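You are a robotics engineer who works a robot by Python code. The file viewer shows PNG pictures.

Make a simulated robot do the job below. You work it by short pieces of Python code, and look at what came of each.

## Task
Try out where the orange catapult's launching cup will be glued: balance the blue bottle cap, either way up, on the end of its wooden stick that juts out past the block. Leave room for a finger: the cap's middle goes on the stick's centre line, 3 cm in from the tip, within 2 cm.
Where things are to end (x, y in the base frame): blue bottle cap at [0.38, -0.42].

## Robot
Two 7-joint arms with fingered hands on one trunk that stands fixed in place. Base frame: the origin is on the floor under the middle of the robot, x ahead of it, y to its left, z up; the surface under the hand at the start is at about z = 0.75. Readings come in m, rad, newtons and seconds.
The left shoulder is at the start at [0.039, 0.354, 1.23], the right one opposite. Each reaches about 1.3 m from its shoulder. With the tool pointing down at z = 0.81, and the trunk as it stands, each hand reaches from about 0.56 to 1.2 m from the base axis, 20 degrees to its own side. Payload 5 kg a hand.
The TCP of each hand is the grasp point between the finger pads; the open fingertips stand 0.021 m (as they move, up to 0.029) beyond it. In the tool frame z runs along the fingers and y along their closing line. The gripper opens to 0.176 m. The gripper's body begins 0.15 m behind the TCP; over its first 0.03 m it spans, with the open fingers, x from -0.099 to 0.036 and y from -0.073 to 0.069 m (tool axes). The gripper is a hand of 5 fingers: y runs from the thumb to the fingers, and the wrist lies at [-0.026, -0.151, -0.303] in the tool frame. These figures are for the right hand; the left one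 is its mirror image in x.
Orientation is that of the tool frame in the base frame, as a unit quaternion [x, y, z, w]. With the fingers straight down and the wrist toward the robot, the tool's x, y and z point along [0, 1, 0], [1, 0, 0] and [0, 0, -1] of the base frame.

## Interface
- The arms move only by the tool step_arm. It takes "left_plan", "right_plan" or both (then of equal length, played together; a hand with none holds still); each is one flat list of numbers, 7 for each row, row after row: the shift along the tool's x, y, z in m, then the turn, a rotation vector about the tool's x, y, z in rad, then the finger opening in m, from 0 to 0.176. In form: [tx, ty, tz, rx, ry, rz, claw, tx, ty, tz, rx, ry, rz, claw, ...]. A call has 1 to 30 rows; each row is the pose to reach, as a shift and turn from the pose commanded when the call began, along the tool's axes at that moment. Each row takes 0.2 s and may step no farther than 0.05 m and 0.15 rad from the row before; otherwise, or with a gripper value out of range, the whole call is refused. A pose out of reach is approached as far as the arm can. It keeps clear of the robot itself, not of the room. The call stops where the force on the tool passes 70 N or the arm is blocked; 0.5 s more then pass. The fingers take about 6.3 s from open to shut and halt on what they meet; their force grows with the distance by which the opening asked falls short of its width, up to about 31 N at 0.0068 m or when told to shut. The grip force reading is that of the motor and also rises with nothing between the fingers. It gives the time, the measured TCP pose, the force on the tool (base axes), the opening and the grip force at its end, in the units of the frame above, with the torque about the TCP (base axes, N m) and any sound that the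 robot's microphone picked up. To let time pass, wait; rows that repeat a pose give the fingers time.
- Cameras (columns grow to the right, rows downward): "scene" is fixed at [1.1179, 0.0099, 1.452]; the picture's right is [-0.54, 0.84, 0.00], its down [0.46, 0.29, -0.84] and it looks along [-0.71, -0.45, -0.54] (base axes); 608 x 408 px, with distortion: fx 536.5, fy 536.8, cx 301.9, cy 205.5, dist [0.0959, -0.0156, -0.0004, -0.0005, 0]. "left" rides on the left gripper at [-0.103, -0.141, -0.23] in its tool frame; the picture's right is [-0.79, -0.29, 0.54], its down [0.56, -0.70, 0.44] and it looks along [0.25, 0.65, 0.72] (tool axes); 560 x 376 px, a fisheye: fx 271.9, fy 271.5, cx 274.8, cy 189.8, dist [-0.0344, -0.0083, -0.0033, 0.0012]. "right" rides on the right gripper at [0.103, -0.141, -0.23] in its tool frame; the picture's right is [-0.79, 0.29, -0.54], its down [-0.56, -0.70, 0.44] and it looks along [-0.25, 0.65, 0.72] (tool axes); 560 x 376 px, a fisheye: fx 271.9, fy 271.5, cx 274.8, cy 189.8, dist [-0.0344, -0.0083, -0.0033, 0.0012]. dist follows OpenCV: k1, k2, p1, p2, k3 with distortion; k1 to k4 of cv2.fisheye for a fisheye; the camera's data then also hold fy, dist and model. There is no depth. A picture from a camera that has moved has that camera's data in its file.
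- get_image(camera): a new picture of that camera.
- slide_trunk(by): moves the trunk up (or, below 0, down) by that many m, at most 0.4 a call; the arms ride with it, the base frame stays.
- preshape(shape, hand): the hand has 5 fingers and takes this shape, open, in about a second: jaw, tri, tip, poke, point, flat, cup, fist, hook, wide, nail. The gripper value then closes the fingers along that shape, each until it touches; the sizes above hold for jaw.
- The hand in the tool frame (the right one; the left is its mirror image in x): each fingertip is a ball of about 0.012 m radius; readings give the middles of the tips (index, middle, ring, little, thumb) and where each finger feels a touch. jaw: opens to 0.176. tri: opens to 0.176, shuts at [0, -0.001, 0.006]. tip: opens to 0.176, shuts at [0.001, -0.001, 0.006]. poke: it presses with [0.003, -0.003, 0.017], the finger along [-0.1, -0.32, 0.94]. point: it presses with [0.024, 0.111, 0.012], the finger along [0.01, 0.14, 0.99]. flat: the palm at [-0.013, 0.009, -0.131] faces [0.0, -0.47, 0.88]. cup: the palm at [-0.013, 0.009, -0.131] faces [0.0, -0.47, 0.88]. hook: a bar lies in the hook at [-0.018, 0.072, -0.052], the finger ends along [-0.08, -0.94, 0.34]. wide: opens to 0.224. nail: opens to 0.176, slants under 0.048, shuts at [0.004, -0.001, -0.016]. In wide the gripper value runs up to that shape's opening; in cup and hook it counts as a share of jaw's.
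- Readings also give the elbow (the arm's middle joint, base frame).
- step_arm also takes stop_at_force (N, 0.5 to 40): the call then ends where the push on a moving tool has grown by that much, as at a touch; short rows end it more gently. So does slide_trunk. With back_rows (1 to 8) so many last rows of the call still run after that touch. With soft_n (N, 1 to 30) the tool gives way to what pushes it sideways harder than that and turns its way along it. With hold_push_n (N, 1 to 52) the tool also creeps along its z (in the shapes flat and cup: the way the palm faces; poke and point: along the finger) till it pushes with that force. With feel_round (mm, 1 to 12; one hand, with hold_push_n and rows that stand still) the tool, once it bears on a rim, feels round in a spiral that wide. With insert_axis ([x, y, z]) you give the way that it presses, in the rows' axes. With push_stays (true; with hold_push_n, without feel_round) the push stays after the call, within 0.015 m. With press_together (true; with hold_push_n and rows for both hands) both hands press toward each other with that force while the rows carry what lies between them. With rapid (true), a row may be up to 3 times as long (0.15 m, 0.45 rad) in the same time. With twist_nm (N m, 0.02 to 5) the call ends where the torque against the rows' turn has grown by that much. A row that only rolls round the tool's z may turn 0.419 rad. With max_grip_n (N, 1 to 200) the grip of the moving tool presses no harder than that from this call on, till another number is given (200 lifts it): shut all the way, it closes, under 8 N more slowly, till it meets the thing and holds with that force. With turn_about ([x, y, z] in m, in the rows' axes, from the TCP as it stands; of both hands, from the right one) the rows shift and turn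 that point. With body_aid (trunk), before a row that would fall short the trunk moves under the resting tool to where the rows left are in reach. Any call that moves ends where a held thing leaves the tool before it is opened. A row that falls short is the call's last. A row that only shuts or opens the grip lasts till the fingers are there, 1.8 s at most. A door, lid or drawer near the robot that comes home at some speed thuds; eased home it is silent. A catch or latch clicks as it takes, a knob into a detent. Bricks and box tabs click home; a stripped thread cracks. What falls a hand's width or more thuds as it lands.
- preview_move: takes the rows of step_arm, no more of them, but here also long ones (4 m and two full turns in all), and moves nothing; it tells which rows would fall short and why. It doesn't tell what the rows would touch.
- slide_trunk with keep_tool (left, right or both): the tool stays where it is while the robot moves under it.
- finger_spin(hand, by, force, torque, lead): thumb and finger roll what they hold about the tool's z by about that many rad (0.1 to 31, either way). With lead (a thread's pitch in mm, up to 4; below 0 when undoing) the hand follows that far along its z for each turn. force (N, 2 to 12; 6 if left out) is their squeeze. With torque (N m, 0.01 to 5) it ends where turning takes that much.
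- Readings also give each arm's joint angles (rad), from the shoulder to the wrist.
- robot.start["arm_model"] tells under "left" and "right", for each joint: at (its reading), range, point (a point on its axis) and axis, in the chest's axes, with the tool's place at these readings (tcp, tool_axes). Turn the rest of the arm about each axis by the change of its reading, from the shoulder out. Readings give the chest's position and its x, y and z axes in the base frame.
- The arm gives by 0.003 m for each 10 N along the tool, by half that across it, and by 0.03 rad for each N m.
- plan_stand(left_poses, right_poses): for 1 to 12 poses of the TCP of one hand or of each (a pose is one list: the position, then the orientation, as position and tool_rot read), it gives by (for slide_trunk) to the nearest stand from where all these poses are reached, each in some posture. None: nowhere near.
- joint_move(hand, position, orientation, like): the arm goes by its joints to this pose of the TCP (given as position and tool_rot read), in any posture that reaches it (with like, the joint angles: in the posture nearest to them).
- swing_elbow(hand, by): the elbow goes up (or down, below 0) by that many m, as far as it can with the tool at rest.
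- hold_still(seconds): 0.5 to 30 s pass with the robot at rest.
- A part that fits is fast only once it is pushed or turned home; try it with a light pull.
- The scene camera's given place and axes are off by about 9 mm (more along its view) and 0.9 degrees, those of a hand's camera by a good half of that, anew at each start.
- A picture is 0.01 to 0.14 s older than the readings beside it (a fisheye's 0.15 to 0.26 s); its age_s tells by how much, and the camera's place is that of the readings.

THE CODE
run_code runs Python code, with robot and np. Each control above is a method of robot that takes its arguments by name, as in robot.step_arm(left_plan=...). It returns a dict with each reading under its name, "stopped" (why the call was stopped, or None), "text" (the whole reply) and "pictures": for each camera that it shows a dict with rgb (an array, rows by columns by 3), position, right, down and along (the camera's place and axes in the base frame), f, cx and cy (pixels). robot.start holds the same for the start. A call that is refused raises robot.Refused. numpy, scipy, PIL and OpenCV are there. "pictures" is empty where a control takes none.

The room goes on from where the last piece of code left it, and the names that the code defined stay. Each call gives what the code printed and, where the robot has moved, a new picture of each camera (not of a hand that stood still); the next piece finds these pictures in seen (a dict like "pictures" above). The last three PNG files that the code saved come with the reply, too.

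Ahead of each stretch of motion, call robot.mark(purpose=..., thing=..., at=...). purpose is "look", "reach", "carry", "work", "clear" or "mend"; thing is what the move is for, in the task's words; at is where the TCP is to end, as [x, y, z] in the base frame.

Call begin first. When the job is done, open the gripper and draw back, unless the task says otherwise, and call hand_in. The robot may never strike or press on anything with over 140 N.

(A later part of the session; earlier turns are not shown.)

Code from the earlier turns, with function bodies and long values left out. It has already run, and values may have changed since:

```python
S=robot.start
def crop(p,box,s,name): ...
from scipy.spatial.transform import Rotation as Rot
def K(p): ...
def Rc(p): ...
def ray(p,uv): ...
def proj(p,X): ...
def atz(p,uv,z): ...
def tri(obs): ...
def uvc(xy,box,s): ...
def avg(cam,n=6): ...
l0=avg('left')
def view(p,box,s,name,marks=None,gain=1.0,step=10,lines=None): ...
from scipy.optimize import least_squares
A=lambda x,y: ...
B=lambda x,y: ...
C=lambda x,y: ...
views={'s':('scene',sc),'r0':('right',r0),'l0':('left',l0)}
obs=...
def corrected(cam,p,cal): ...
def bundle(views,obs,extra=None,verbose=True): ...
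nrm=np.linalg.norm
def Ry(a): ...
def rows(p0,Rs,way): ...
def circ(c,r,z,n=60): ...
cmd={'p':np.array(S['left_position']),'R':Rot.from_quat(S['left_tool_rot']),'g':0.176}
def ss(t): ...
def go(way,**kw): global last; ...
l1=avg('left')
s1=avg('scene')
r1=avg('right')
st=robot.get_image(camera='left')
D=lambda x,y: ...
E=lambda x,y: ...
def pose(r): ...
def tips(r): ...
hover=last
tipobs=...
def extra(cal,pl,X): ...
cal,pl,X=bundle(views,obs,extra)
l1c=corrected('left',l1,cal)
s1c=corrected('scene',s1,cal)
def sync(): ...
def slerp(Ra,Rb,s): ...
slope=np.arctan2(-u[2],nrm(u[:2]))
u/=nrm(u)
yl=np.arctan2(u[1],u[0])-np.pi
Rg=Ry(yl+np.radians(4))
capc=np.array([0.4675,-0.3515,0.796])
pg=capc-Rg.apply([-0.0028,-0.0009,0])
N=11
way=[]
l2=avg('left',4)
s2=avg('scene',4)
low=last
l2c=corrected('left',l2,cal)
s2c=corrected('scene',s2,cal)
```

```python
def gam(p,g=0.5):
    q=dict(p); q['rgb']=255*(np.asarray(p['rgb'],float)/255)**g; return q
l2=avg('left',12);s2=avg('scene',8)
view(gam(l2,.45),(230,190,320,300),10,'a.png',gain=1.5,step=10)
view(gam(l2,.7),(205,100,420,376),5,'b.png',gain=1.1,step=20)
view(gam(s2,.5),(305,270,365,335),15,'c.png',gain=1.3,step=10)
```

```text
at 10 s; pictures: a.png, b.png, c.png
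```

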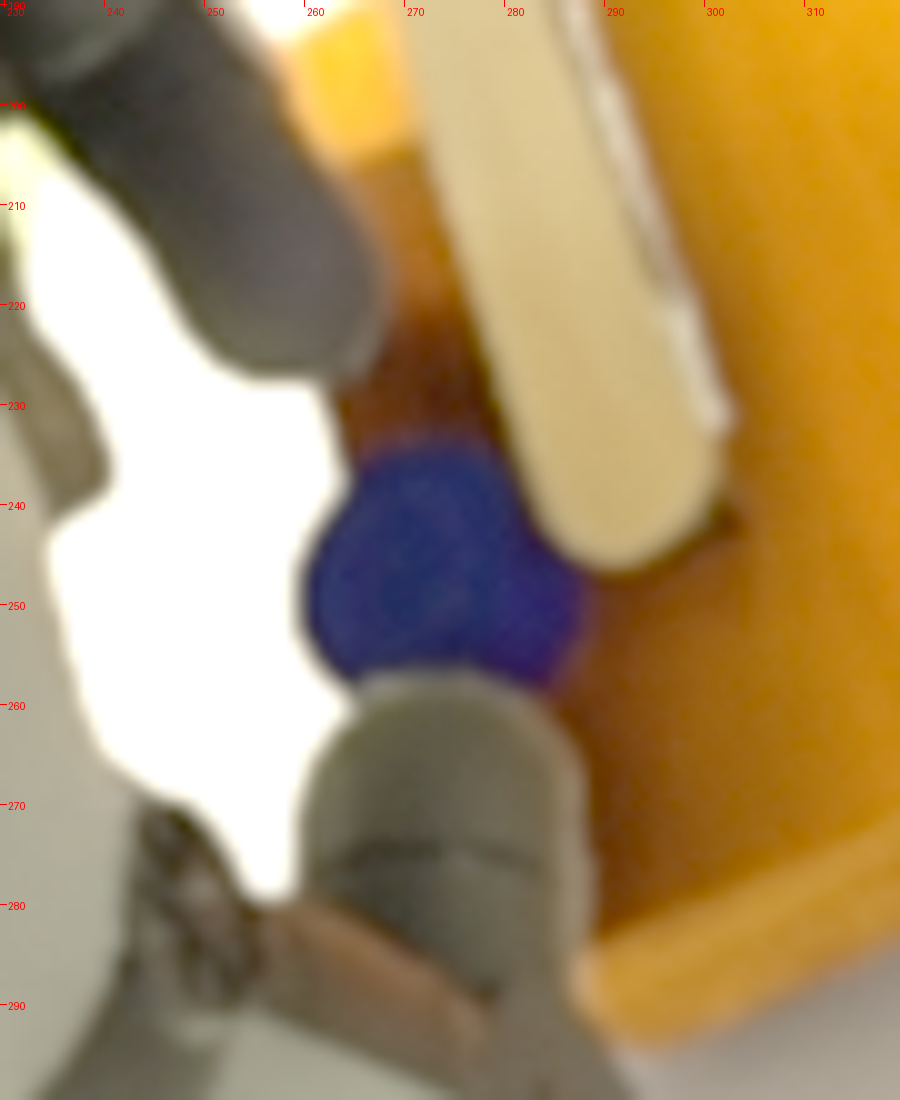

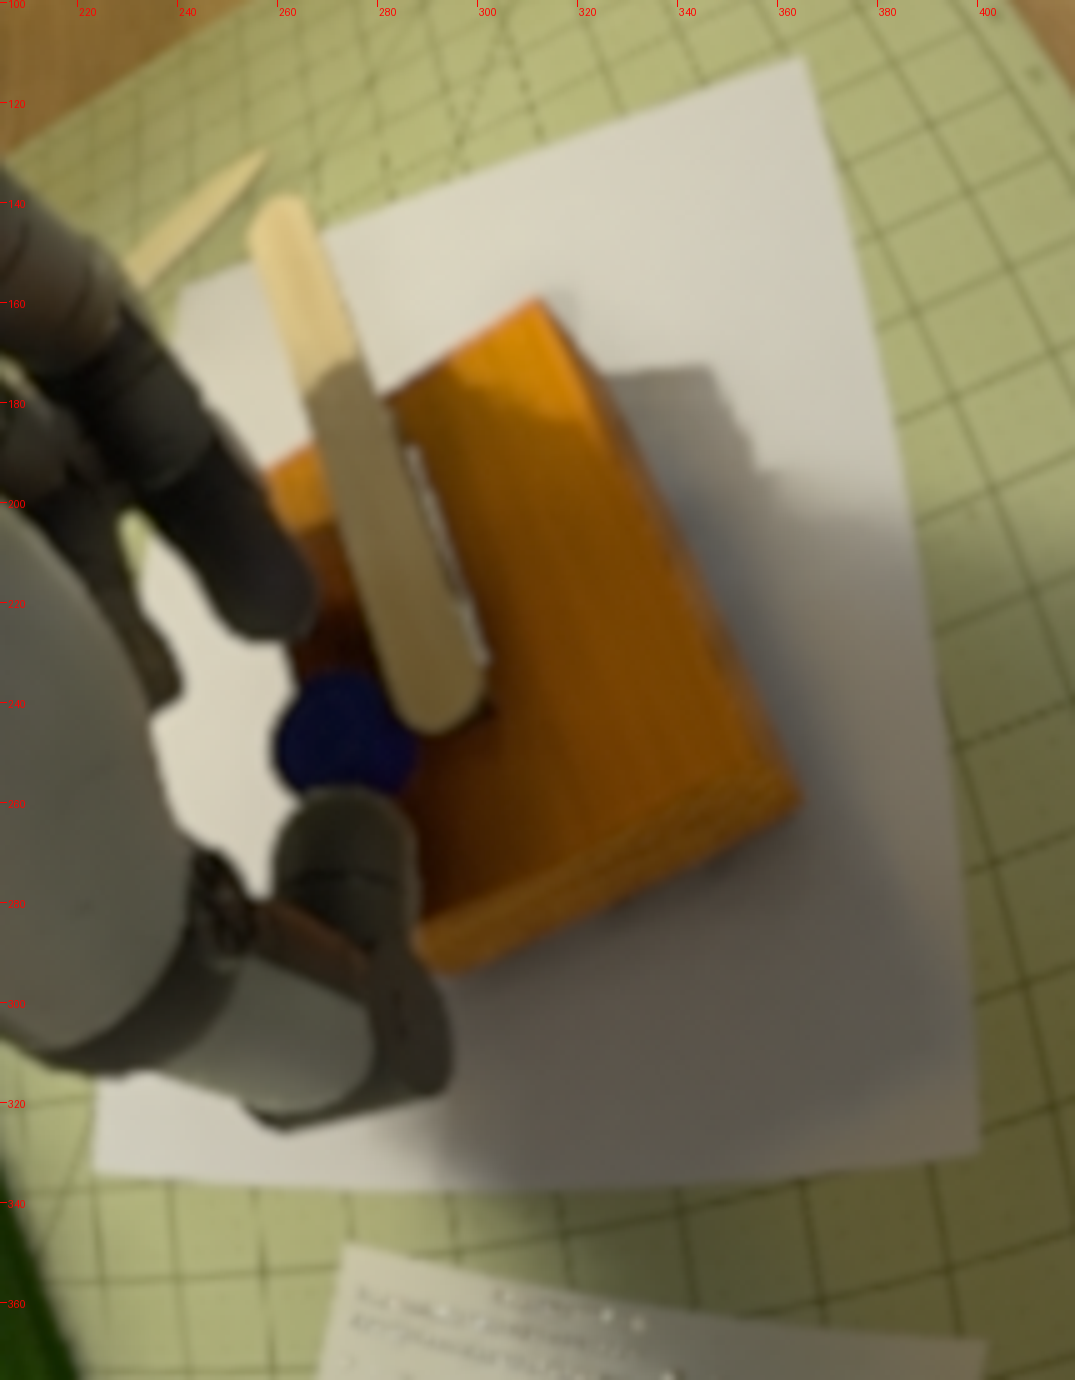

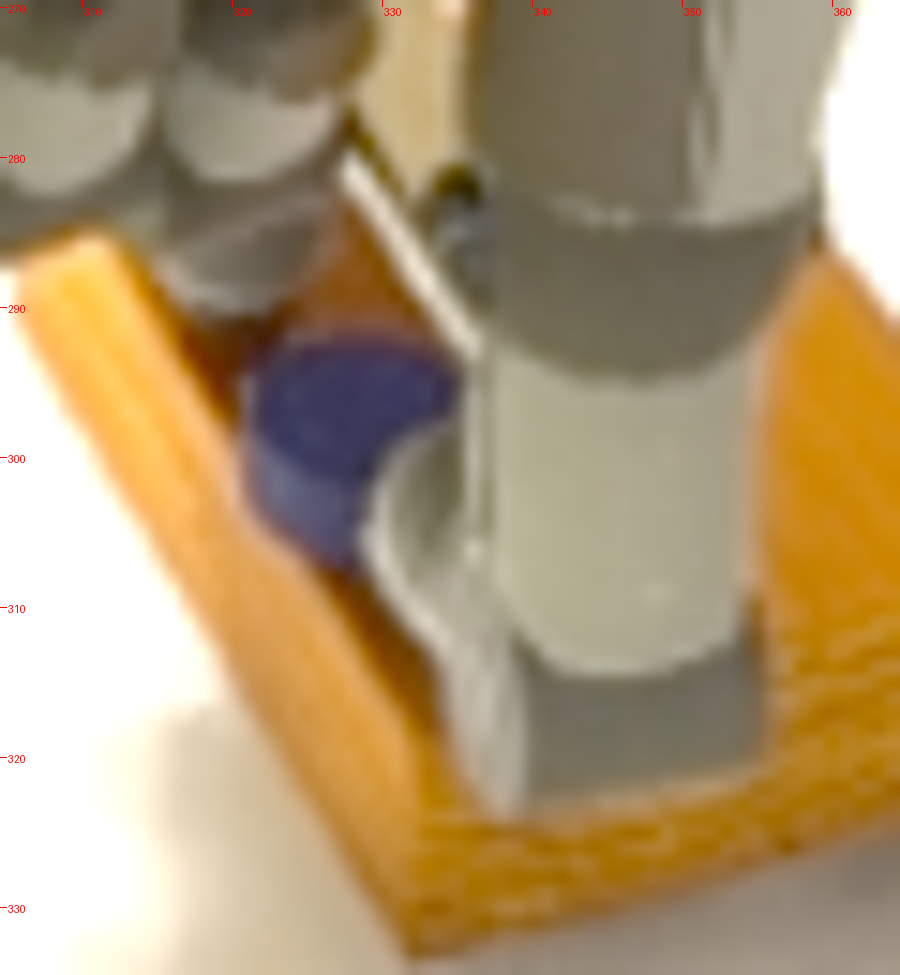

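```python
F=lambda x,y:uvc((x,y),(205,100),5)
o2d={'pFR':F(805,54),'pNR':F(982,1153),'pNL':F(91,1172),'pFL':F(180,288),'n1':F(344,1242),'n2':F(988,1342),'fold':F(269,148),'o3':F(535,295),'o4b':F(806,800),'o1b':F(452,979),'tip':F(265,203),'butt':F(452,730)}
obs['o3'][0]['l1']=E(537,190)
def pnp(pc,o2d,sp=.003,sr=.006):
    def mk(x): return corrected('c',pc,{'c':x})
    P=[X[k] for k in o2d];U=np.array(list(o2d.values()))
    s=least_squares(lambda x:np.concatenate([(proj(mk(x),P)-U).ravel()/.5,x[:3]/sp,x[3:]/sr]),np.zeros(6),loss='soft_l1',f_scale=2,x_scale=.01)
    q=mk(s.x); print('pnp',q['position']-pc['position'],s.x[3:],dict(zip(o2d,np.round(proj(q,P)-U,1).tolist()))); return q
def intool(P,q,pc,r):
    p,R=pose(r); c=(np.atleast_2d(P)-q['position'])@Rc(q); W=c@Rc(pc).T+pc['position']; return R.inv().apply(W-p),W
views['l2']=('left',l2)
for k,v in o2d.items(): obs[k][0]['l2']=v
G=lambda x,y:uvc((x,y),(230,190),10)
obs['cap'][0]['l2']=G(422,572)
tipobs=tipobs[:2]+[('left',l2,tips(low)[0],G(278,280)),('left',l2,tips(low)[4],G(442,815)),('scene',s2,tips(low)[1],uvc((348,240),(280,240),8)),('scene',s1,tips(hover)[1],uvc((455,212),(270,220),8))]
cal,pl,X=bundle(views,obs,extra)
print(np.round(extra(cal,pl,X),1))
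l2c=corrected('left',l2,cal); q=pnp(l2c,o2d)
print(intool([X['cap'],[*X['cap'][:2],pl['O']]],q,l2c,low))
view(gam(l2,.45),(230,190,320,300),10,'a.png',gain=1.3,step=10,marks=proj(l2c,tips(low)[[0,4]]),lines=[proj(q,circ(X['cap'],.0145,z)) for z in (pl['O'],X['cap'][2]-.001)])
```

```text
{'scene': array([-0.0068, -0.0007, -0.0048,  0.0237,  0.0007, -0.0036]), 'right': array([ 0.0029,  0.0031, -0.0127,  0.0004, -0.0014, -0.0057]), 'left': array([ 0.0054, -0.0017,  0.0077, -0.0043,  0.0038, -0.007 ])} {'B': np.float64(0.8605039602355663), 'G': np.float64(0.7877574578272482), 'O': np.float64(0.7882067605223974), 'T': np.float64(0.751235114655661)} {'B': np.float64(0.0012949183604600983), 'G': np.float64(0.0011915399168563898), 'O': np.float64(0.0013814923979226165), 'T': np.float64(0.0011536985110539018)}
pNL [ 0.6023 -0.3792  0.7514] [0.0007 0.0007 0.0012] {'s': [-0.3, 0.1], 'r0': [-0.2, 0.2], 'l0': [-0.5, 0.3], 'l1': [0.3, 0.1], 'l2': [-0.4, -0.4]}
pNR [ 0.4761 -0.2035  0.7512] [0.0004 0.0004 0.0012] {'s': [0.1, -0.1], 'l0': [-0.2, -0.4], 'l1': [0.5, 0.2], 'l2': [-0.4, -0.3]}
pFL [ 0.3755 -0.5427  0.7509] [0.0011 0.001  0.0012] {'s': [0.4, 0.0], 'r0': [-0.4, -0.3], 'l2': [-1.0, -0.6]}
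pFR [ 0.2496 -0.3667  0.7511] [0.0009 0.0009 0.0012] {'s': [0.4, -0.5], 'l1': [0.3, 0.7], 'l2': [-0.8, -0.4]}
n1 [ 0.5678 -0.3089  0.7512] [0.0006 0.0006 0.0012] {'s': [-0.4, -0.1], 'r0': [-0.1, -0.3], 'l0': [-0.1, 0.0], 'l1': [0.7, -0.2], 'l2': [-0.4, 0.0]}
n2 [ 0.5069 -0.1798  0.7512] [0.0004 0.0004 0.0012] {'s': [-0.1, -0.1], 'l0': [-0.4, -0.3], 'l1': [0.3, -0.1], 'l2': [-0.2, -0.2]}
n3 [ 0.647  -0.271   0.7512] [0.0009 0.0009 0.0012] {'r0': [-0.2, 0.1], 'l0': [-0.0, -0.1]}
n4 [ 0.586  -0.1419  0.7512] [0.0007 0.0007 0.0012] {'r0': [0.0, -0.3], 'l0': [0.1, 0.1]}
matFL [ 0.409  -0.7723  0.7512] [0.0017 0.0018 0.0012] {'s': [0.4, 0.1], 'r0': [0.3, -0.1]}
matNL [ 0.8395 -0.3389  0.7513] [0.0014 0.0013 0.0012] {'r0': [0.1, 0.1], 'l0': [-0.1, 0.1]}
spot [ 0.655  -0.3066  0.7512] [0.0008 0.0009 0.0012] {'s': [-0.1, -0.2], 'l0': [-0.2, 0.1]}
g1 [ 0.6829 -0.4909  0.7876] [0.0011 0.0011 0.0012] {'s': [-0.0, -0.3], 'r0': [0.1, -0.4], 'l0': [-0.0, 0.1]}
g2 [ 0.6024 -0.456   0.7879] [0.001  0.001  0.0012] {'s': [0.1, 0.1], 'r0': [0.6, -0.1], 'l0': [0.1, 0.5]}
g3 [ 0.6511 -0.3401  0.7876] [0.0008 0.0009 0.0012] {'s': [0.3, 0.1], 'r0': [0.2, -0.4], 'l0': [0.5, -0.2]}
g4 [ 0.7318 -0.3744  0.7879] [0.0009 0.001  0.0012] {'s': [0.1, 0.3], 'r0': [-0.1, 0.4], 'l0': [0.1, -0.2]}
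g3b [ 0.6518 -0.341   0.7514] [0.0009 0.001  0.0012] {'s': [-0.1, 0.5], 'l0': [0.4, 0.3]}
o1 [ 0.5019 -0.3255  0.7882] [0.0006 0.0007 0.0013] {'s': [-0.3, -0.6], 'r0': [-0.2, 0.2], 'l0': [-0.0, -0.6], 'l1': [0.9, 0.3]}
o2 [ 0.4298 -0.4256  0.7882] [0.0018 0.0015 0.0014] {'s': [-0.0, -0.0]}
o3 [ 0.3588 -0.375   0.7882] [0.001  0.0011 0.0014] {'s': [-0.3, -0.1], 'l1': [0.9, 0.8], 'l2': [-0.4, -0.7]}
o4 [ 0.4316 -0.2735  0.7882] [0.0017 0.0012 0.0014] {'s': [-0.0, -0.0]}
o2b [ 0.4293 -0.4258  0.7514] [0.001  0.001  0.0012] {'s': [0.1, 0.4], 'r0': [0.1, 0.2]}
o4b [ 0.431  -0.2741  0.7512] [0.0005 0.0006 0.0012] {'s': [-0.0, 0.1], 'l0': [-0.2, 0.2], 'l1': [0.3, 0.5], 'l2': [-0.5, -0.6]}
bo [ 0.5477 -0.4975  0.8605] [0.0011 0.0011 0.0013] {'s': [-0.3, -0.1], 'r0': [-0.2, -0.1]}
bg [ 0.5384 -0.5357  0.8605] [0.0011 0.0011 0.0013] {'s': [-0.0, 0.1], 'r0': [-0.0, 0.1]}
ycap [ 0.6359 -0.495   0.8246] [0.0011 0.0011 0.0014] {'s': [-0.2, -0.0], 'r0': [-0.2, 0.0]}
gbutt [ 0.6841 -0.3851  0.8038] [0.0009 0.001  0.0013] {'s': [0.4, -0.0], 'r0': [0.5, 0.1], 'l0': [-0.1, -0.0]}
cap [ 0.4679 -0.3521  0.7993] [0.0007 0.0008 0.0014] {'s': [0.0, 0.3], 'r0': [-0.7, 0.5], 'l1': [1.0, 2.1], 'l2': [-1.9, -0.8]}
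tip [ 0.3644 -0.4463  0.8136] [0.0009 0.001  0.0013] {'s': [-0.2, -0.5], 'r0': [0.5, -0.2], 'l1': [1.2, 1.1], 'l2': [-0.3, -1.2]}
butt [ 0.4548 -0.3253  0.8023] [0.0006 0.0008 0.0013] {'s': [-0.0, 0.2], 'r0': [-0.2, 0.2], 'l1': [1.2, 0.4], 'l2': [-1.1, -0.3]}
fold [ 0.3175 -0.5419  0.752 ] [0.0012 0.0012 0.0017] {'s': [-0.0, 0.1], 'r0': [-0.1, 0.1], 'l1': [0.5, 0.6], 'l2': [-0.5, -0.5]}
o1b [ 0.502  -0.3239  0.7514] [0.0006 0.0007 0.0012] {'s': [-0.4, 0.3], 'l1': [1.0, 0.5], 'l2': [-0.3, -0.6]}
[ 0.8  0.   1.1  0.8 -1.   0.7 -1.7  1.7  0.1 -0.5  1.3 -0.5  0.4  0.5  0.2 -0.3]
pnp [-0.      0.0001  0.0007] [ 0.0013 -0.0016 -0.0005] {'pFR': [-0.3, 0.3], 'pNR': [-0.1, 0.1], 'pNL': [0.2, -0.1], 'pFL': [-0.4, -0.0], 'n1': [0.1, 0.3], 'n2': [0.1, 0.1], 'fold': [0.1, 0.1], 'o3': [0.2, -0.1], 'o4b': [-0.0, -0.1], 'o1b': [0.2, -0.2], 'tip': [0.4, -0.6], 'butt': [-0.4, 0.2]}
(array([[-0.0029,  0.0005, -0.0045],
       [-0.0029,  0.0004,  0.0066]]), array([[ 0.468 , -0.3518,  0.7983],
       [ 0.4681, -0.3518,  0.7872]]))
at 10 s; pictures: a.png
```

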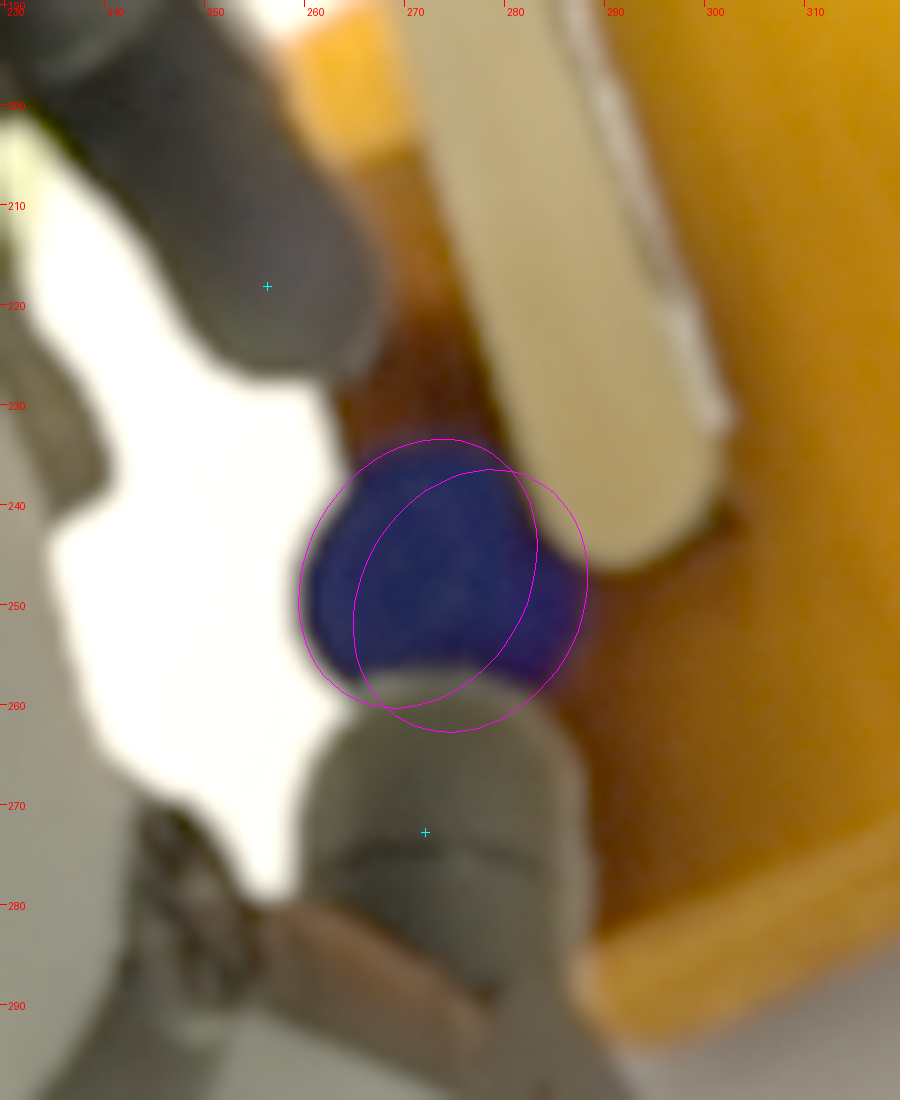

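```python
sync()
robot.mark(purpose='reach',thing='blue bottle cap',at=[0.470,-0.353,0.785])
way=[(cmd['p']+np.array([-0.0003,0.0002,-0.006])*min(1,i/3),cmd['R'],0.040) for i in range(1,7)]
go(way,hold_push_n=2.5)
touch=last
l3=avg('left',8);s3=avg('scene',6)
l3c=corrected('left',l3,cal)
view(gam(l3,.45),(230,190,320,300),9,'a.png',gain=1.3,step=10,marks=proj(l3c,tips(last)[[0,4]]),lines=[proj(l3c,circ(X['cap'],.0145,z)) for z in (pl['O'],X['cap'][2]-.001)])
view(gam(s3,.5),(305,270,365,335),12,'b.png',gain=1.3,step=10)
```

```text
time_s: 11.6
left_position: [0.4689, -0.3533, 0.7916]
left_tool_rot: [0.959, -0.282, -0.001, 0.005]
left_contact_force: [0.2, 0.0, 4.6]
left_mean force: [0.58, -0.36, 4.98]
left_moment: [-0.07, 0.11, 0.0]
left_grip_width: 0.0382
left_gripper_force: 0.1
left_shape: nail
left_fingertips: [[-0.0029, 0.0316, -0.0144], [0.0152, -0.0077, -0.0826], [0.0442, -0.0121, -0.0959], [0.0633, -0.0139, -0.108], [-0.0021, -0.0334, -0.0179]]
left_touch: [[-0.0091, 0.0264, 0.0001], -, -, -, -]
left_joint angles: [1.377, -0.195, -1.543, 1.339, 1.696, -1.065, -0.721]
left_elbow: [0.5057, 0.2221, 1.1035]
left joints allow a turn about the tool's z of: [0.524, -1.92]
trunk travel left (down, up): [-0.39, 0.411]
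chest position: [0.0372, -0.0009, 1.231]
chest axes: [[0.9959, 0.0001, -0.0901], [-0.0001, 1.0, 0.0], [0.0901, 0.0, 0.9959]]
at 12 s; pictures: scene, a.png, b.png
```

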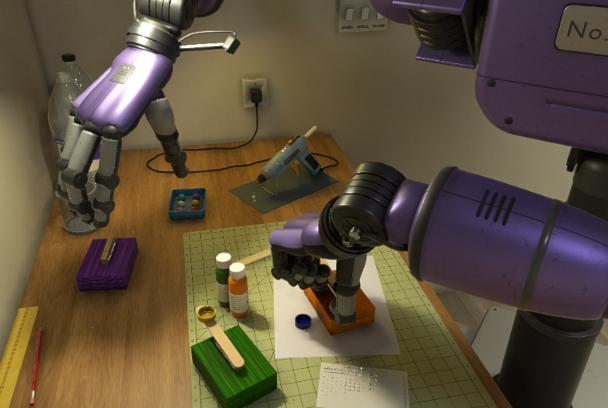

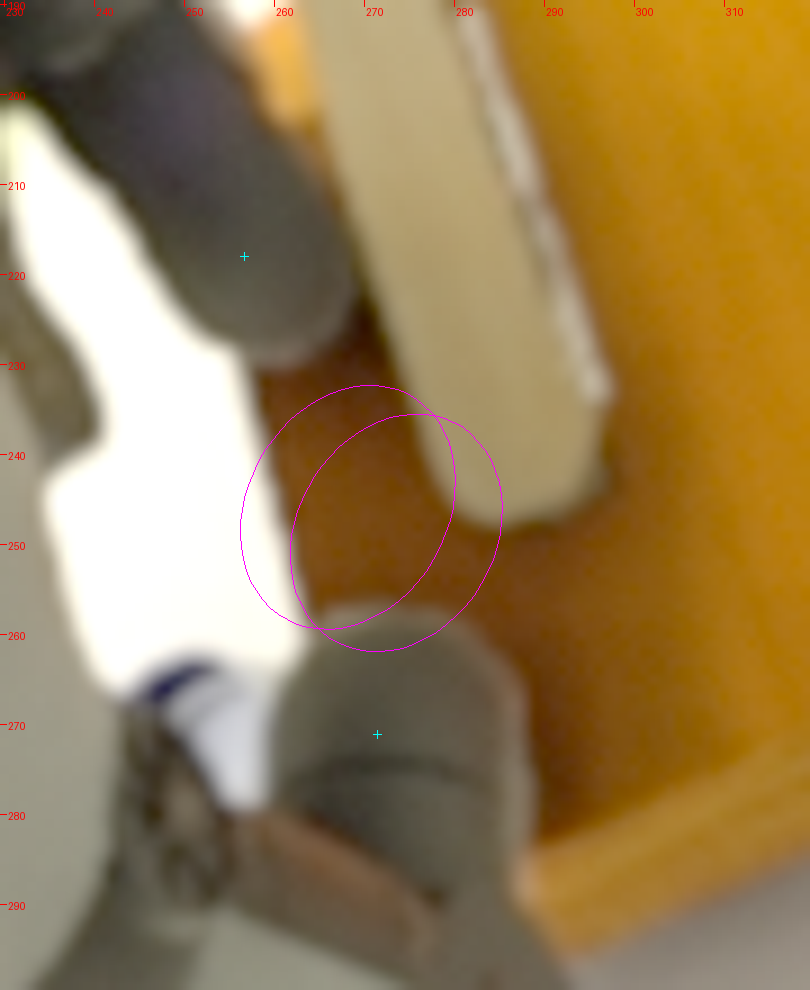

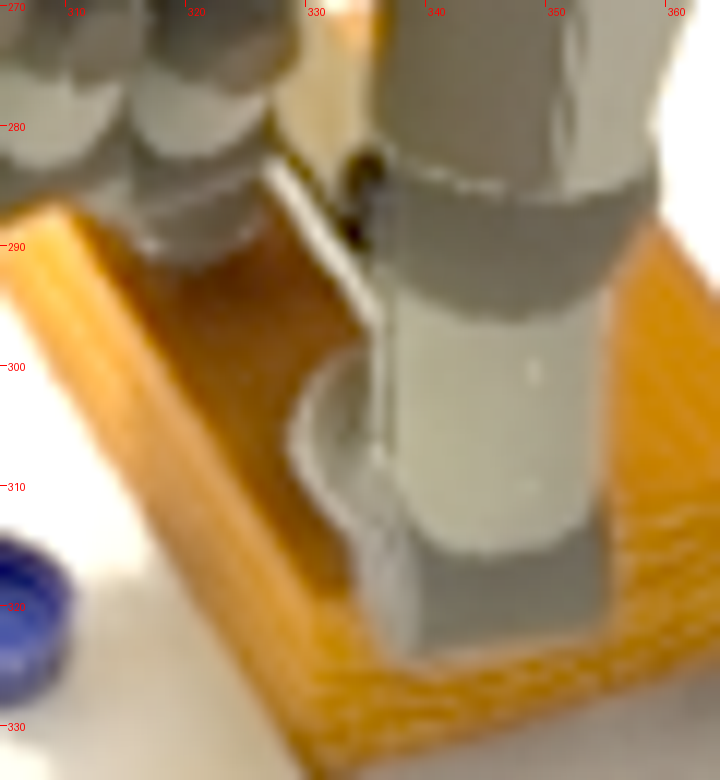

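```python
r3=avg('right',8);s3=avg('scene',10)
s3c=corrected('scene',s3,cal);r3c=corrected('right',r3,cal)
ks=['tip','butt','o1','o2','o3','o4','o1b','o2b','o4b','pNL','pNR','pFL','pFR']
view(gam(s3,.8),(265,240,405,365),7,'a.png',gain=1.1,step=10,marks=proj(s3c,[X[k] for k in ks]))
view(gam(r3,.8),(0,130,120,330),6,'b.png',gain=1.1,step=10,marks=proj(r3c,[X[k] for k in ks]))
view(gam(l3,.7),(205,100,420,376),5,'c.png',gain=1.1,step=20,marks=proj(l3c,[X[k] for k in ks]))
print(touch['text'])
```

```text
time_s: 11.6
left_position: [0.4689, -0.3533, 0.7916]
left_tool_rot: [0.959, -0.282, -0.001, 0.005]
left_contact_force: [0.2, 0.0, 4.6]
left_mean force: [0.58, -0.36, 4.98]
left_moment: [-0.07, 0.11, 0.0]
left_grip_width: 0.0382
left_gripper_force: 0.1
left_shape: nail
left_fingertips: [[-0.0029, 0.0316, -0.0144], [0.0152, -0.0077, -0.0826], [0.0442, -0.0121, -0.0959], [0.0633, -0.0139, -0.108], [-0.0021, -0.0334, -0.0179]]
left_touch: [[-0.0091, 0.0264, 0.0001], -, -, -, -]
left_joint angles: [1.377, -0.195, -1.543, 1.339, 1.696, -1.065, -0.721]
left_elbow: [0.5057, 0.2221, 1.1035]
right_position: [0.5569, -0.702, 0.9562]
right_tool_rot: [0.708, 0.707, 0.0, -0.001]
right_contact_force: [0.7, -0.3, 0.1]
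right_mean force: [-0.17, 0.05, 0.12]
right_moment: [0.0, 0.01, 0.0]
right_grip_width: 0.1756
right_gripper_force: 0.0
right_shape: jaw
right_fingertips: [[0.0112, 0.1008, 0.0057], [-0.0192, 0.1004, 0.0069], [-0.0481, 0.1009, -0.0002], [-0.0753, 0.0984, -0.0317], [0.0005, -0.1009, 0.0045]]
right_joint angles: [0.815, 1.955, -0.869, 2.173, 1.475, -0.721, 0.459]
right_elbow: [-0.0494, -0.8256, 1.3645]
left joints allow a turn about the tool's z of: [0.524, -1.92]
trunk travel left (down, up): [-0.39, 0.411]
chest position: [0.0372, -0.0009, 1.231]
chest axes: [[0.9959, 0.0001, -0.0901], [-0.0001, 1.0, 0.0], [0.0901, 0.0, 0.9959]]
at 12 s; pictures: a.png, b.png, c.png
```

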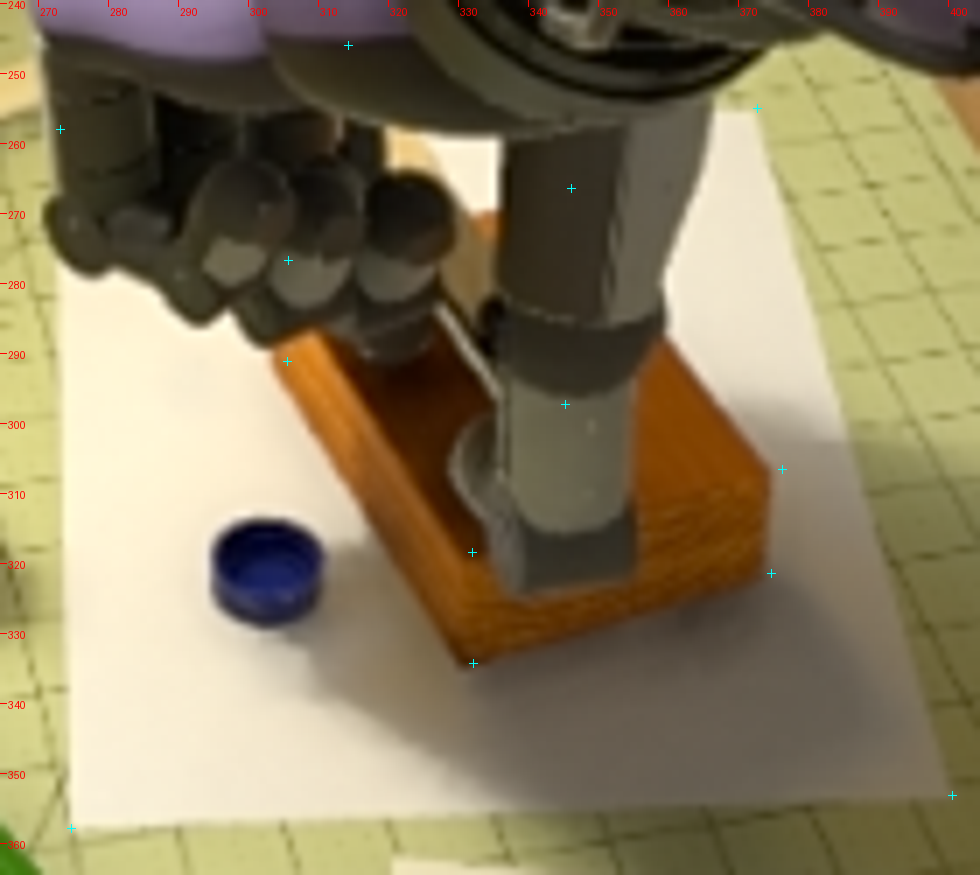

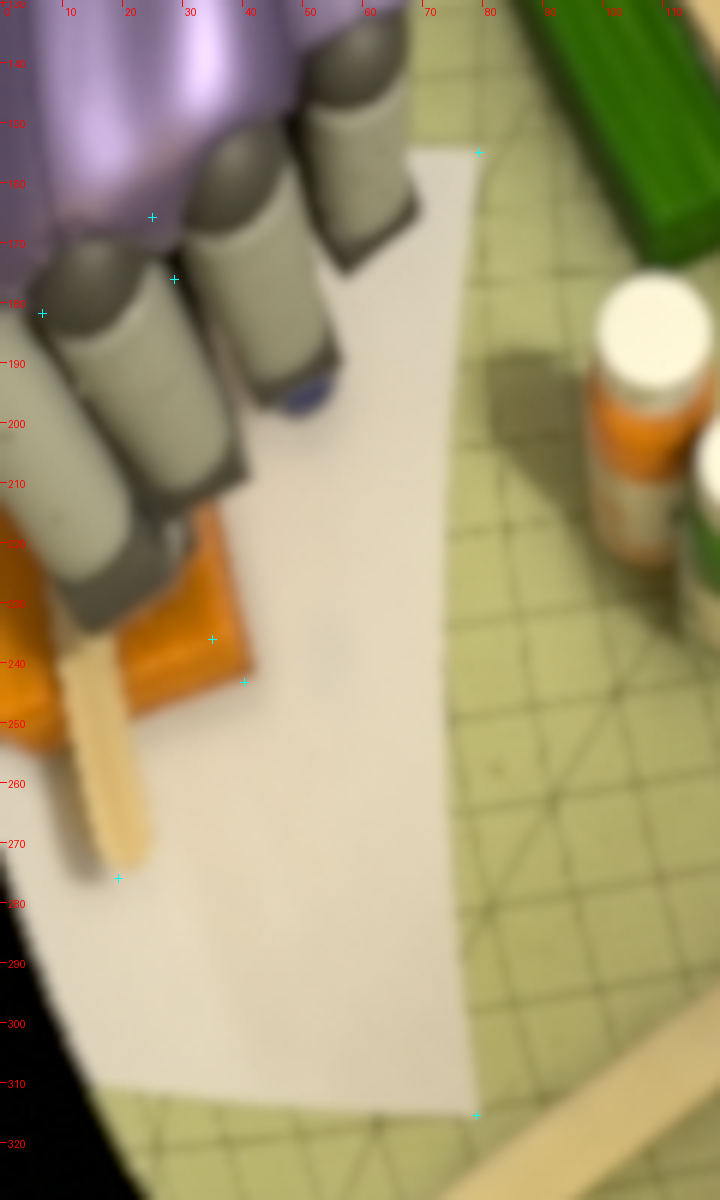

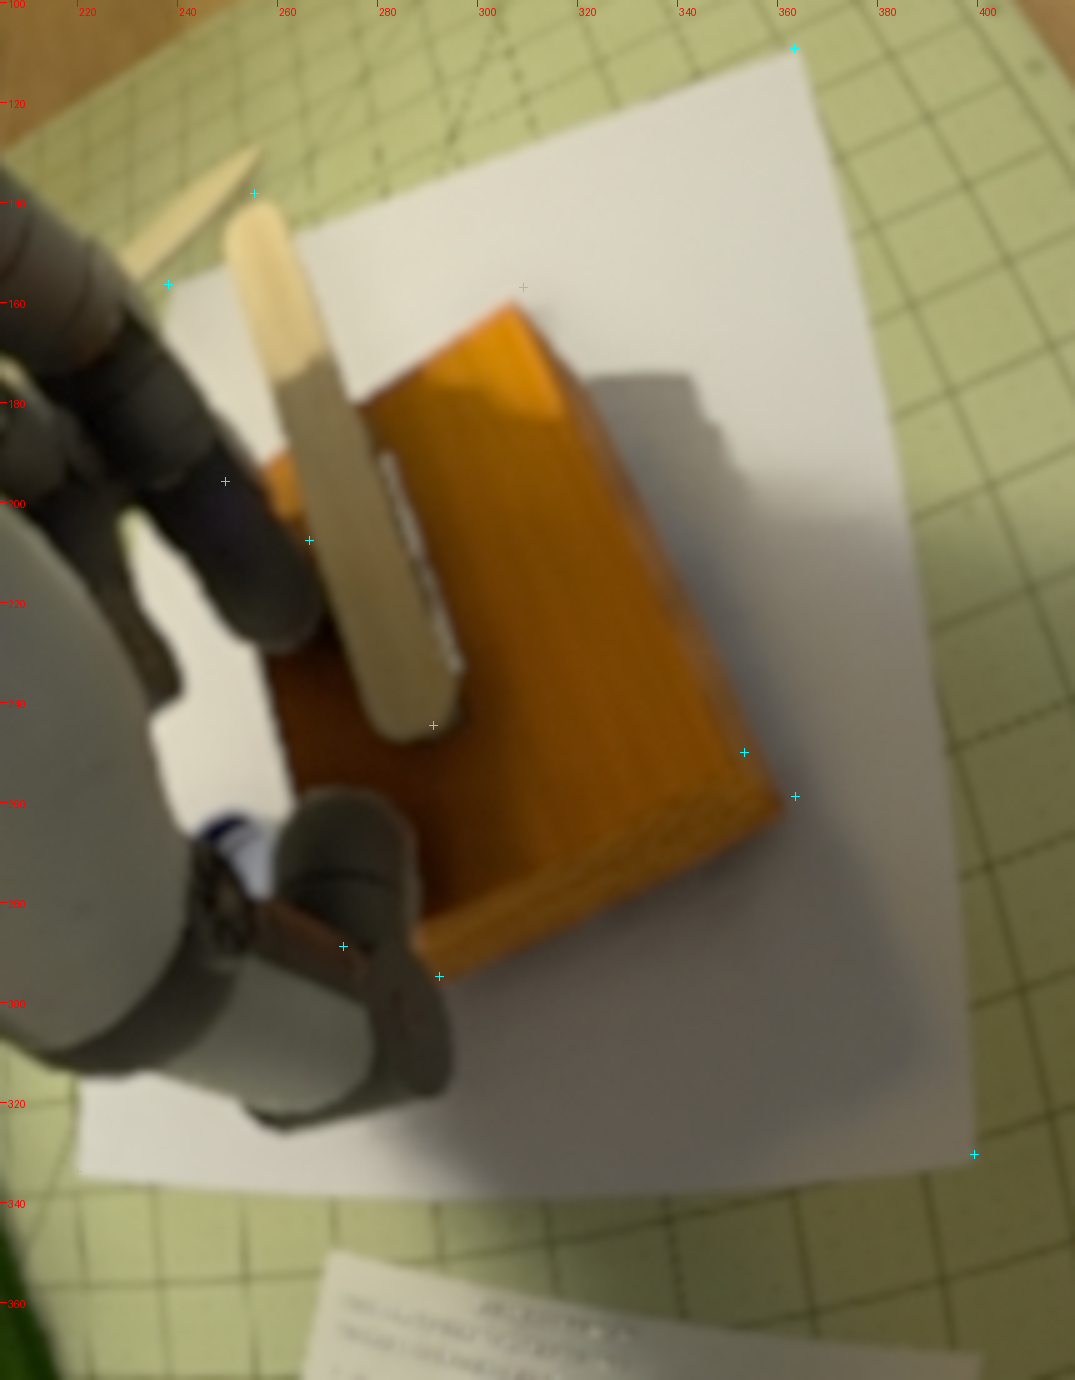

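```python
pt,Rt=pose(touch); zO=(pt+Rt.apply([-0.0091,0.0264,0.0001]))[2]; print('block top by touch',zO)
def extra2(cal,pl,X): return list(extra(cal,pl,X))+[(pl['O']-zO)/.0003]
del obs['cap'][0]['l2'],obs['cap'][0]['l1']
cal,pl,X=bundle(views,obs,extra2,verbose=False); print(cal,pl)
for k in ['cap','tip','butt','o1','o2','bo','bg','g2','g3']: print(k,X[k])
s3c=corrected('scene',s3,cal);r3c=corrected('right',r3,cal);l3c=corrected('left',l3,cal)
H=lambda x,y:uvc((x,y),(265,240),7); I=lambda x,y:uvc((x,y),(0,130),6)
tool=lambda P:Rt.inv().apply(P-pt)
for nme,o in {'littlePIP_outer':[(s3c,H(66,228)),(r3c,I(415,180))],'ringPIP_outer':[(s3c,H(180,288)),(r3c,I(335,335))],'thumbIP':[(s3c,H(567,540)),(l3c,F(335,1040))]}.items():
    P,e=tri(o); print(nme,P,e,tool(P))
rim=atz(s3c,H(267,556),pl['T']+.011); print('cap',rim)
b1=atz(s3c,H(461,669),pl['T']);b2=atz(s3c,H(271,360),pl['T']);b4=atz(s3c,H(762,582),pl['T'])
print(b1-X['o1b'],b2-X['o2b'],b4-X['o4b'])
e=(b1-b2)/nrm(b1-b2); en=np.array([e[1],-e[0],0]); print('edge yaw',np.degrees(np.arctan2(e[1],e[0])),'cap from corner',(rim-b1)@e,(rim-b1)@en)
for yw in (-115,-123,-127,-135,-140):
    R=Ry(np.radians(yw)); print(yw,[R.inv().apply(P-rim)[:2] for P in (X['bo'],X['bg'],b1,b2,X['g2'])])
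view(gam(s3,.6),(285,305,320,340),24,'a.png',gain=1.0,step=10,lines=[proj(s3c,circ(rim,.0145,z)) for z in (pl['T'],rim[2])])
view(gam(r3,.7),(0,30,170,300),4,'b.png',gain=1.1,step=20)
view(gam(s3,.6),(200,130,420,370),4,'c.png',gain=1.1,step=20)
```

```text
block top by touch 0.7917600625881303
{'scene': array([-0.0072, -0.0008, -0.0038,  0.0247,  0.0017, -0.0043]), 'right': array([ 0.0028,  0.0014, -0.0134, -0.0007, -0.0022, -0.0053]), 'left': array([ 0.0053, -0.0017,  0.0065, -0.003 ,  0.0021, -0.0071])} {'B': np.float64(0.8623771347540241), 'G': np.float64(0.7897355997154107), 'O': np.float64(0.7916073951852751), 'T': np.float64(0.7533546985327653)}
cap [ 0.4691 -0.3517  0.8024]
tip [ 0.3648 -0.4452  0.8158]
butt [ 0.4551 -0.3245  0.8044]
o1 [ 0.5019 -0.3246  0.7914]
o2 [ 0.4313 -0.4239  0.7916]
bo [ 0.5478 -0.4964  0.8623]
bg [ 0.5385 -0.5346  0.8624]
g2 [ 0.6022 -0.455   0.7899]
g3 [ 0.6508 -0.3395  0.7896]
littlePIP_outer [ 0.5342 -0.4269  0.8705] [0.0018, 0.0018] [ 0.0948  0.0273 -0.0785]
ringPIP_outer [ 0.5025 -0.4174  0.8328] [0.0043, 0.0043] [ 0.063   0.0362 -0.0408]
thumbIP [ 0.5105 -0.296   0.8176] [0.0015, 0.0015] [ 0.004  -0.0704 -0.0268]
cap [ 0.5077 -0.3823  0.7644]
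[ 0.0033 -0.0018 -0.0001] [ 0.0017 -0.0047 -0.0002] [ 0.004  -0.0007 -0.    ]
edge yaw 54.652714885315824 cap from corner -0.04526563180384584 0.035041344111989725
-115 [array([0.0846, 0.0865]), array([0.0923, 0.125 ]), array([-0.0263, -0.0508]), array([-0.0493,  0.0751]), array([0.1164, 0.026 ])]
-123 [array([0.0958, 0.0739]), array([0.1088, 0.111 ]), array([-0.0332, -0.0467]), array([-0.0384,  0.0812]), array([0.1189, 0.0096])]
-127 [array([0.1007, 0.067 ]), array([0.1162, 0.1031]), array([-0.0363, -0.0442]), array([-0.0326,  0.0837]), array([0.1193, 0.0012])]
-135 [array([0.1091, 0.0523]), array([0.1295, 0.0859]), array([-0.0421, -0.0387]), array([-0.0207,  0.0874]), array([ 0.1183, -0.0154])]
-140 [array([0.1132, 0.0426]), array([0.1365, 0.0743]), array([-0.0454, -0.0349]), array([-0.013 ,  0.0889]), array([ 0.1165, -0.0256])]
at 12 s; pictures: a.png, b.png, c.png
```

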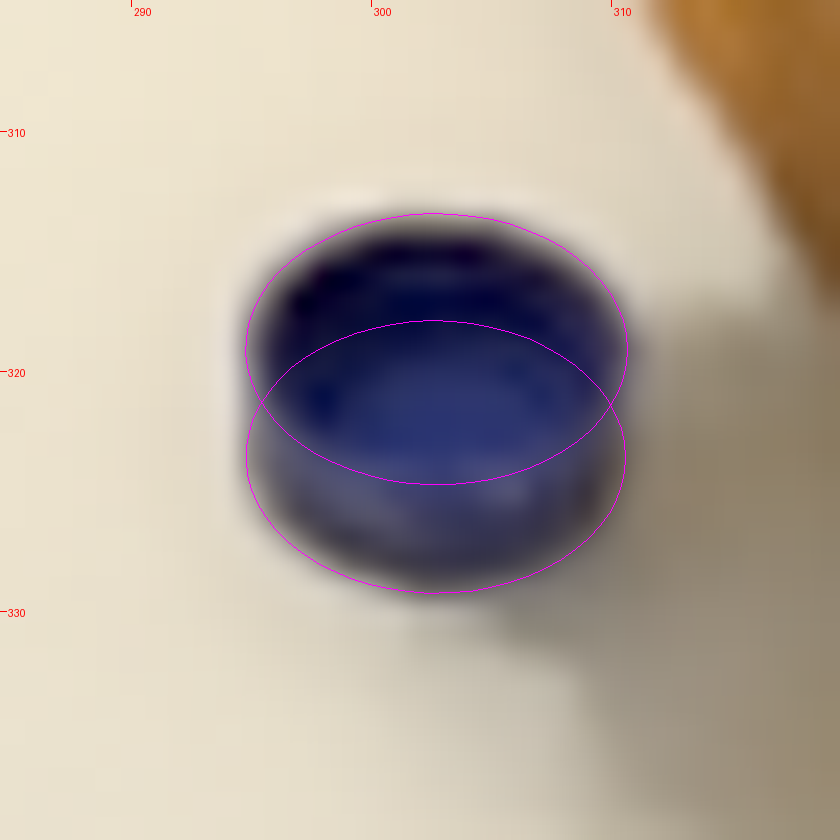

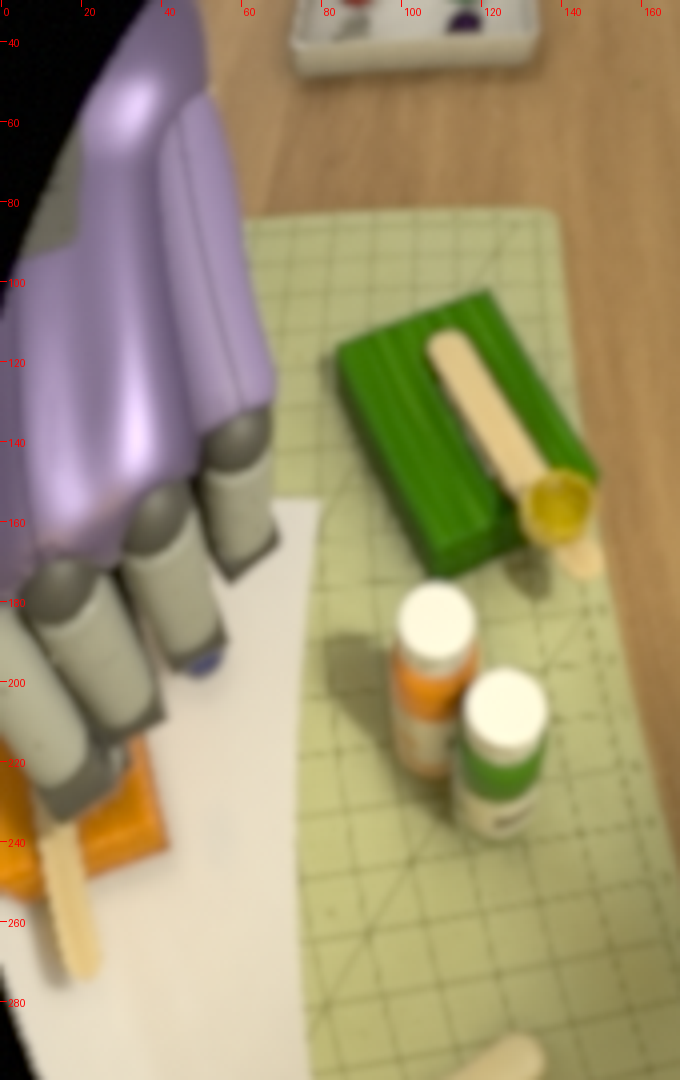

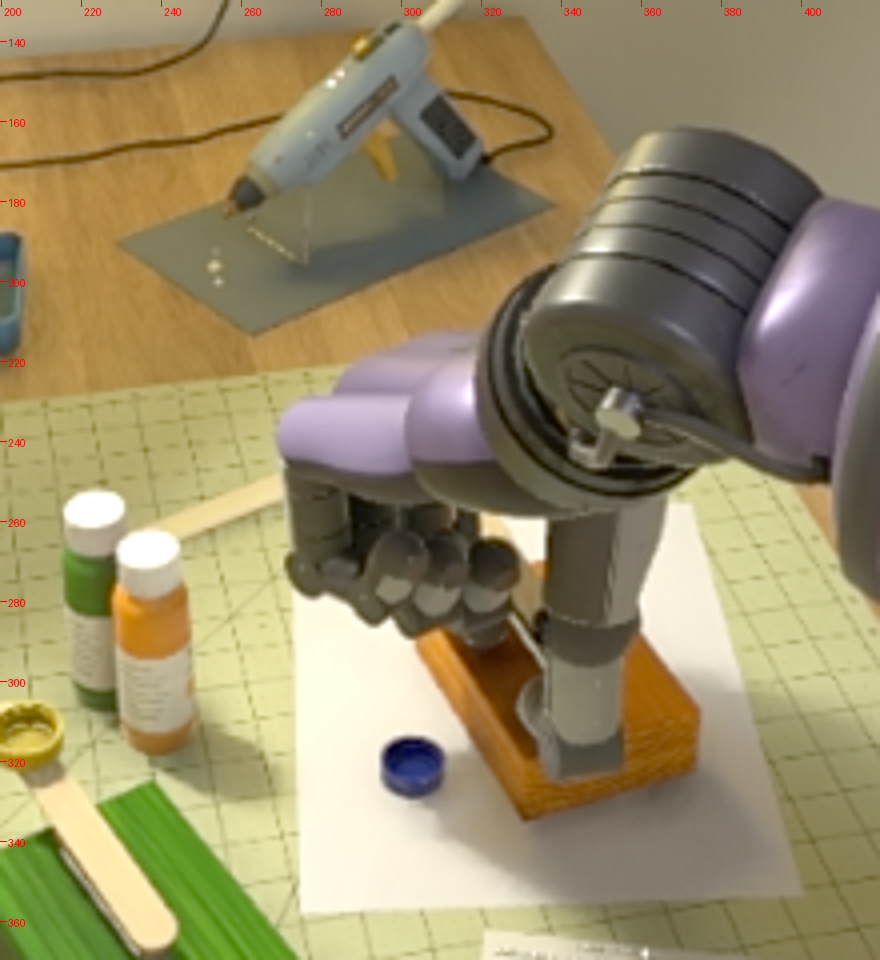

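```python
for nme,uvs,zs in [('little',[I(346,277),I(422,213)],(0.85,0.865,0.88)),('ring',[I(262,412),I(344,365)],(0.835,0.85,0.865)),('middle',[I(165,520),I(252,478)],(0.835,0.85,0.865))]:
    for z in zs: print(nme,z,[tool(atz(r3c,uv,z)) for uv in uvs])
# outer side-disc centres in scene: ray samples
for nme,uv in [('little',H(68,232)),('ring',H(183,288)),('middle',H(255,315))]:
    print(nme,[tool(atz(s3c,uv,z)) for z in (0.835,0.85,0.865,0.88)])
view(gam(s3,.5),(262,240,337,298),13,'a.png',gain=1.1,step=10)
view(gam(r3,.6),(0,130,90,250),9,'b.png',gain=1.1,step=10)
```

```text
little 0.85 [array([ 0.0739,  0.0339, -0.058 ]), array([ 0.0973,  0.0239, -0.0581])]
little 0.865 [array([ 0.0742,  0.0428, -0.0729]), array([ 0.0966,  0.0334, -0.073 ])]
little 0.88 [array([ 0.0745,  0.0518, -0.0878]), array([ 0.0959,  0.0428, -0.0879])]
ring 0.835 [array([ 0.0427,  0.0512, -0.0428]), array([ 0.0677,  0.0472, -0.0429])]
ring 0.85 [array([ 0.0443,  0.0591, -0.0578]), array([ 0.0683,  0.0553, -0.0578])]
ring 0.865 [array([ 0.0459,  0.067 , -0.0727]), array([ 0.0688,  0.0633, -0.0727])]
middle 0.835 [array([ 0.0091,  0.0676, -0.0427]), array([ 0.0359,  0.066 , -0.0427])]
middle 0.85 [array([ 0.0121,  0.0748, -0.0576]), array([ 0.0378,  0.0732, -0.0576])]
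middle 0.865 [array([ 0.0151,  0.082 , -0.0726]), array([ 0.0397,  0.0805, -0.0725])]
little [array([ 0.0771,  0.0664, -0.0427]), array([ 0.0839,  0.0491, -0.0578]), array([ 0.0907,  0.0318, -0.073 ]), array([ 0.0975,  0.0145, -0.0882])]
ring [array([ 0.0589,  0.0332, -0.043 ]), array([ 0.0661,  0.0167, -0.0582]), array([ 0.0733,  0.0002, -0.0733]), array([ 0.0805, -0.0163, -0.0885])]
middle [array([ 0.0465,  0.0159, -0.0432]), array([ 0.054 , -0.0002, -0.0584]), array([ 0.0615, -0.0163, -0.0735]), array([ 0.0691, -0.0324, -0.0887])]
at 12 s; pictures: a.png, b.png
```

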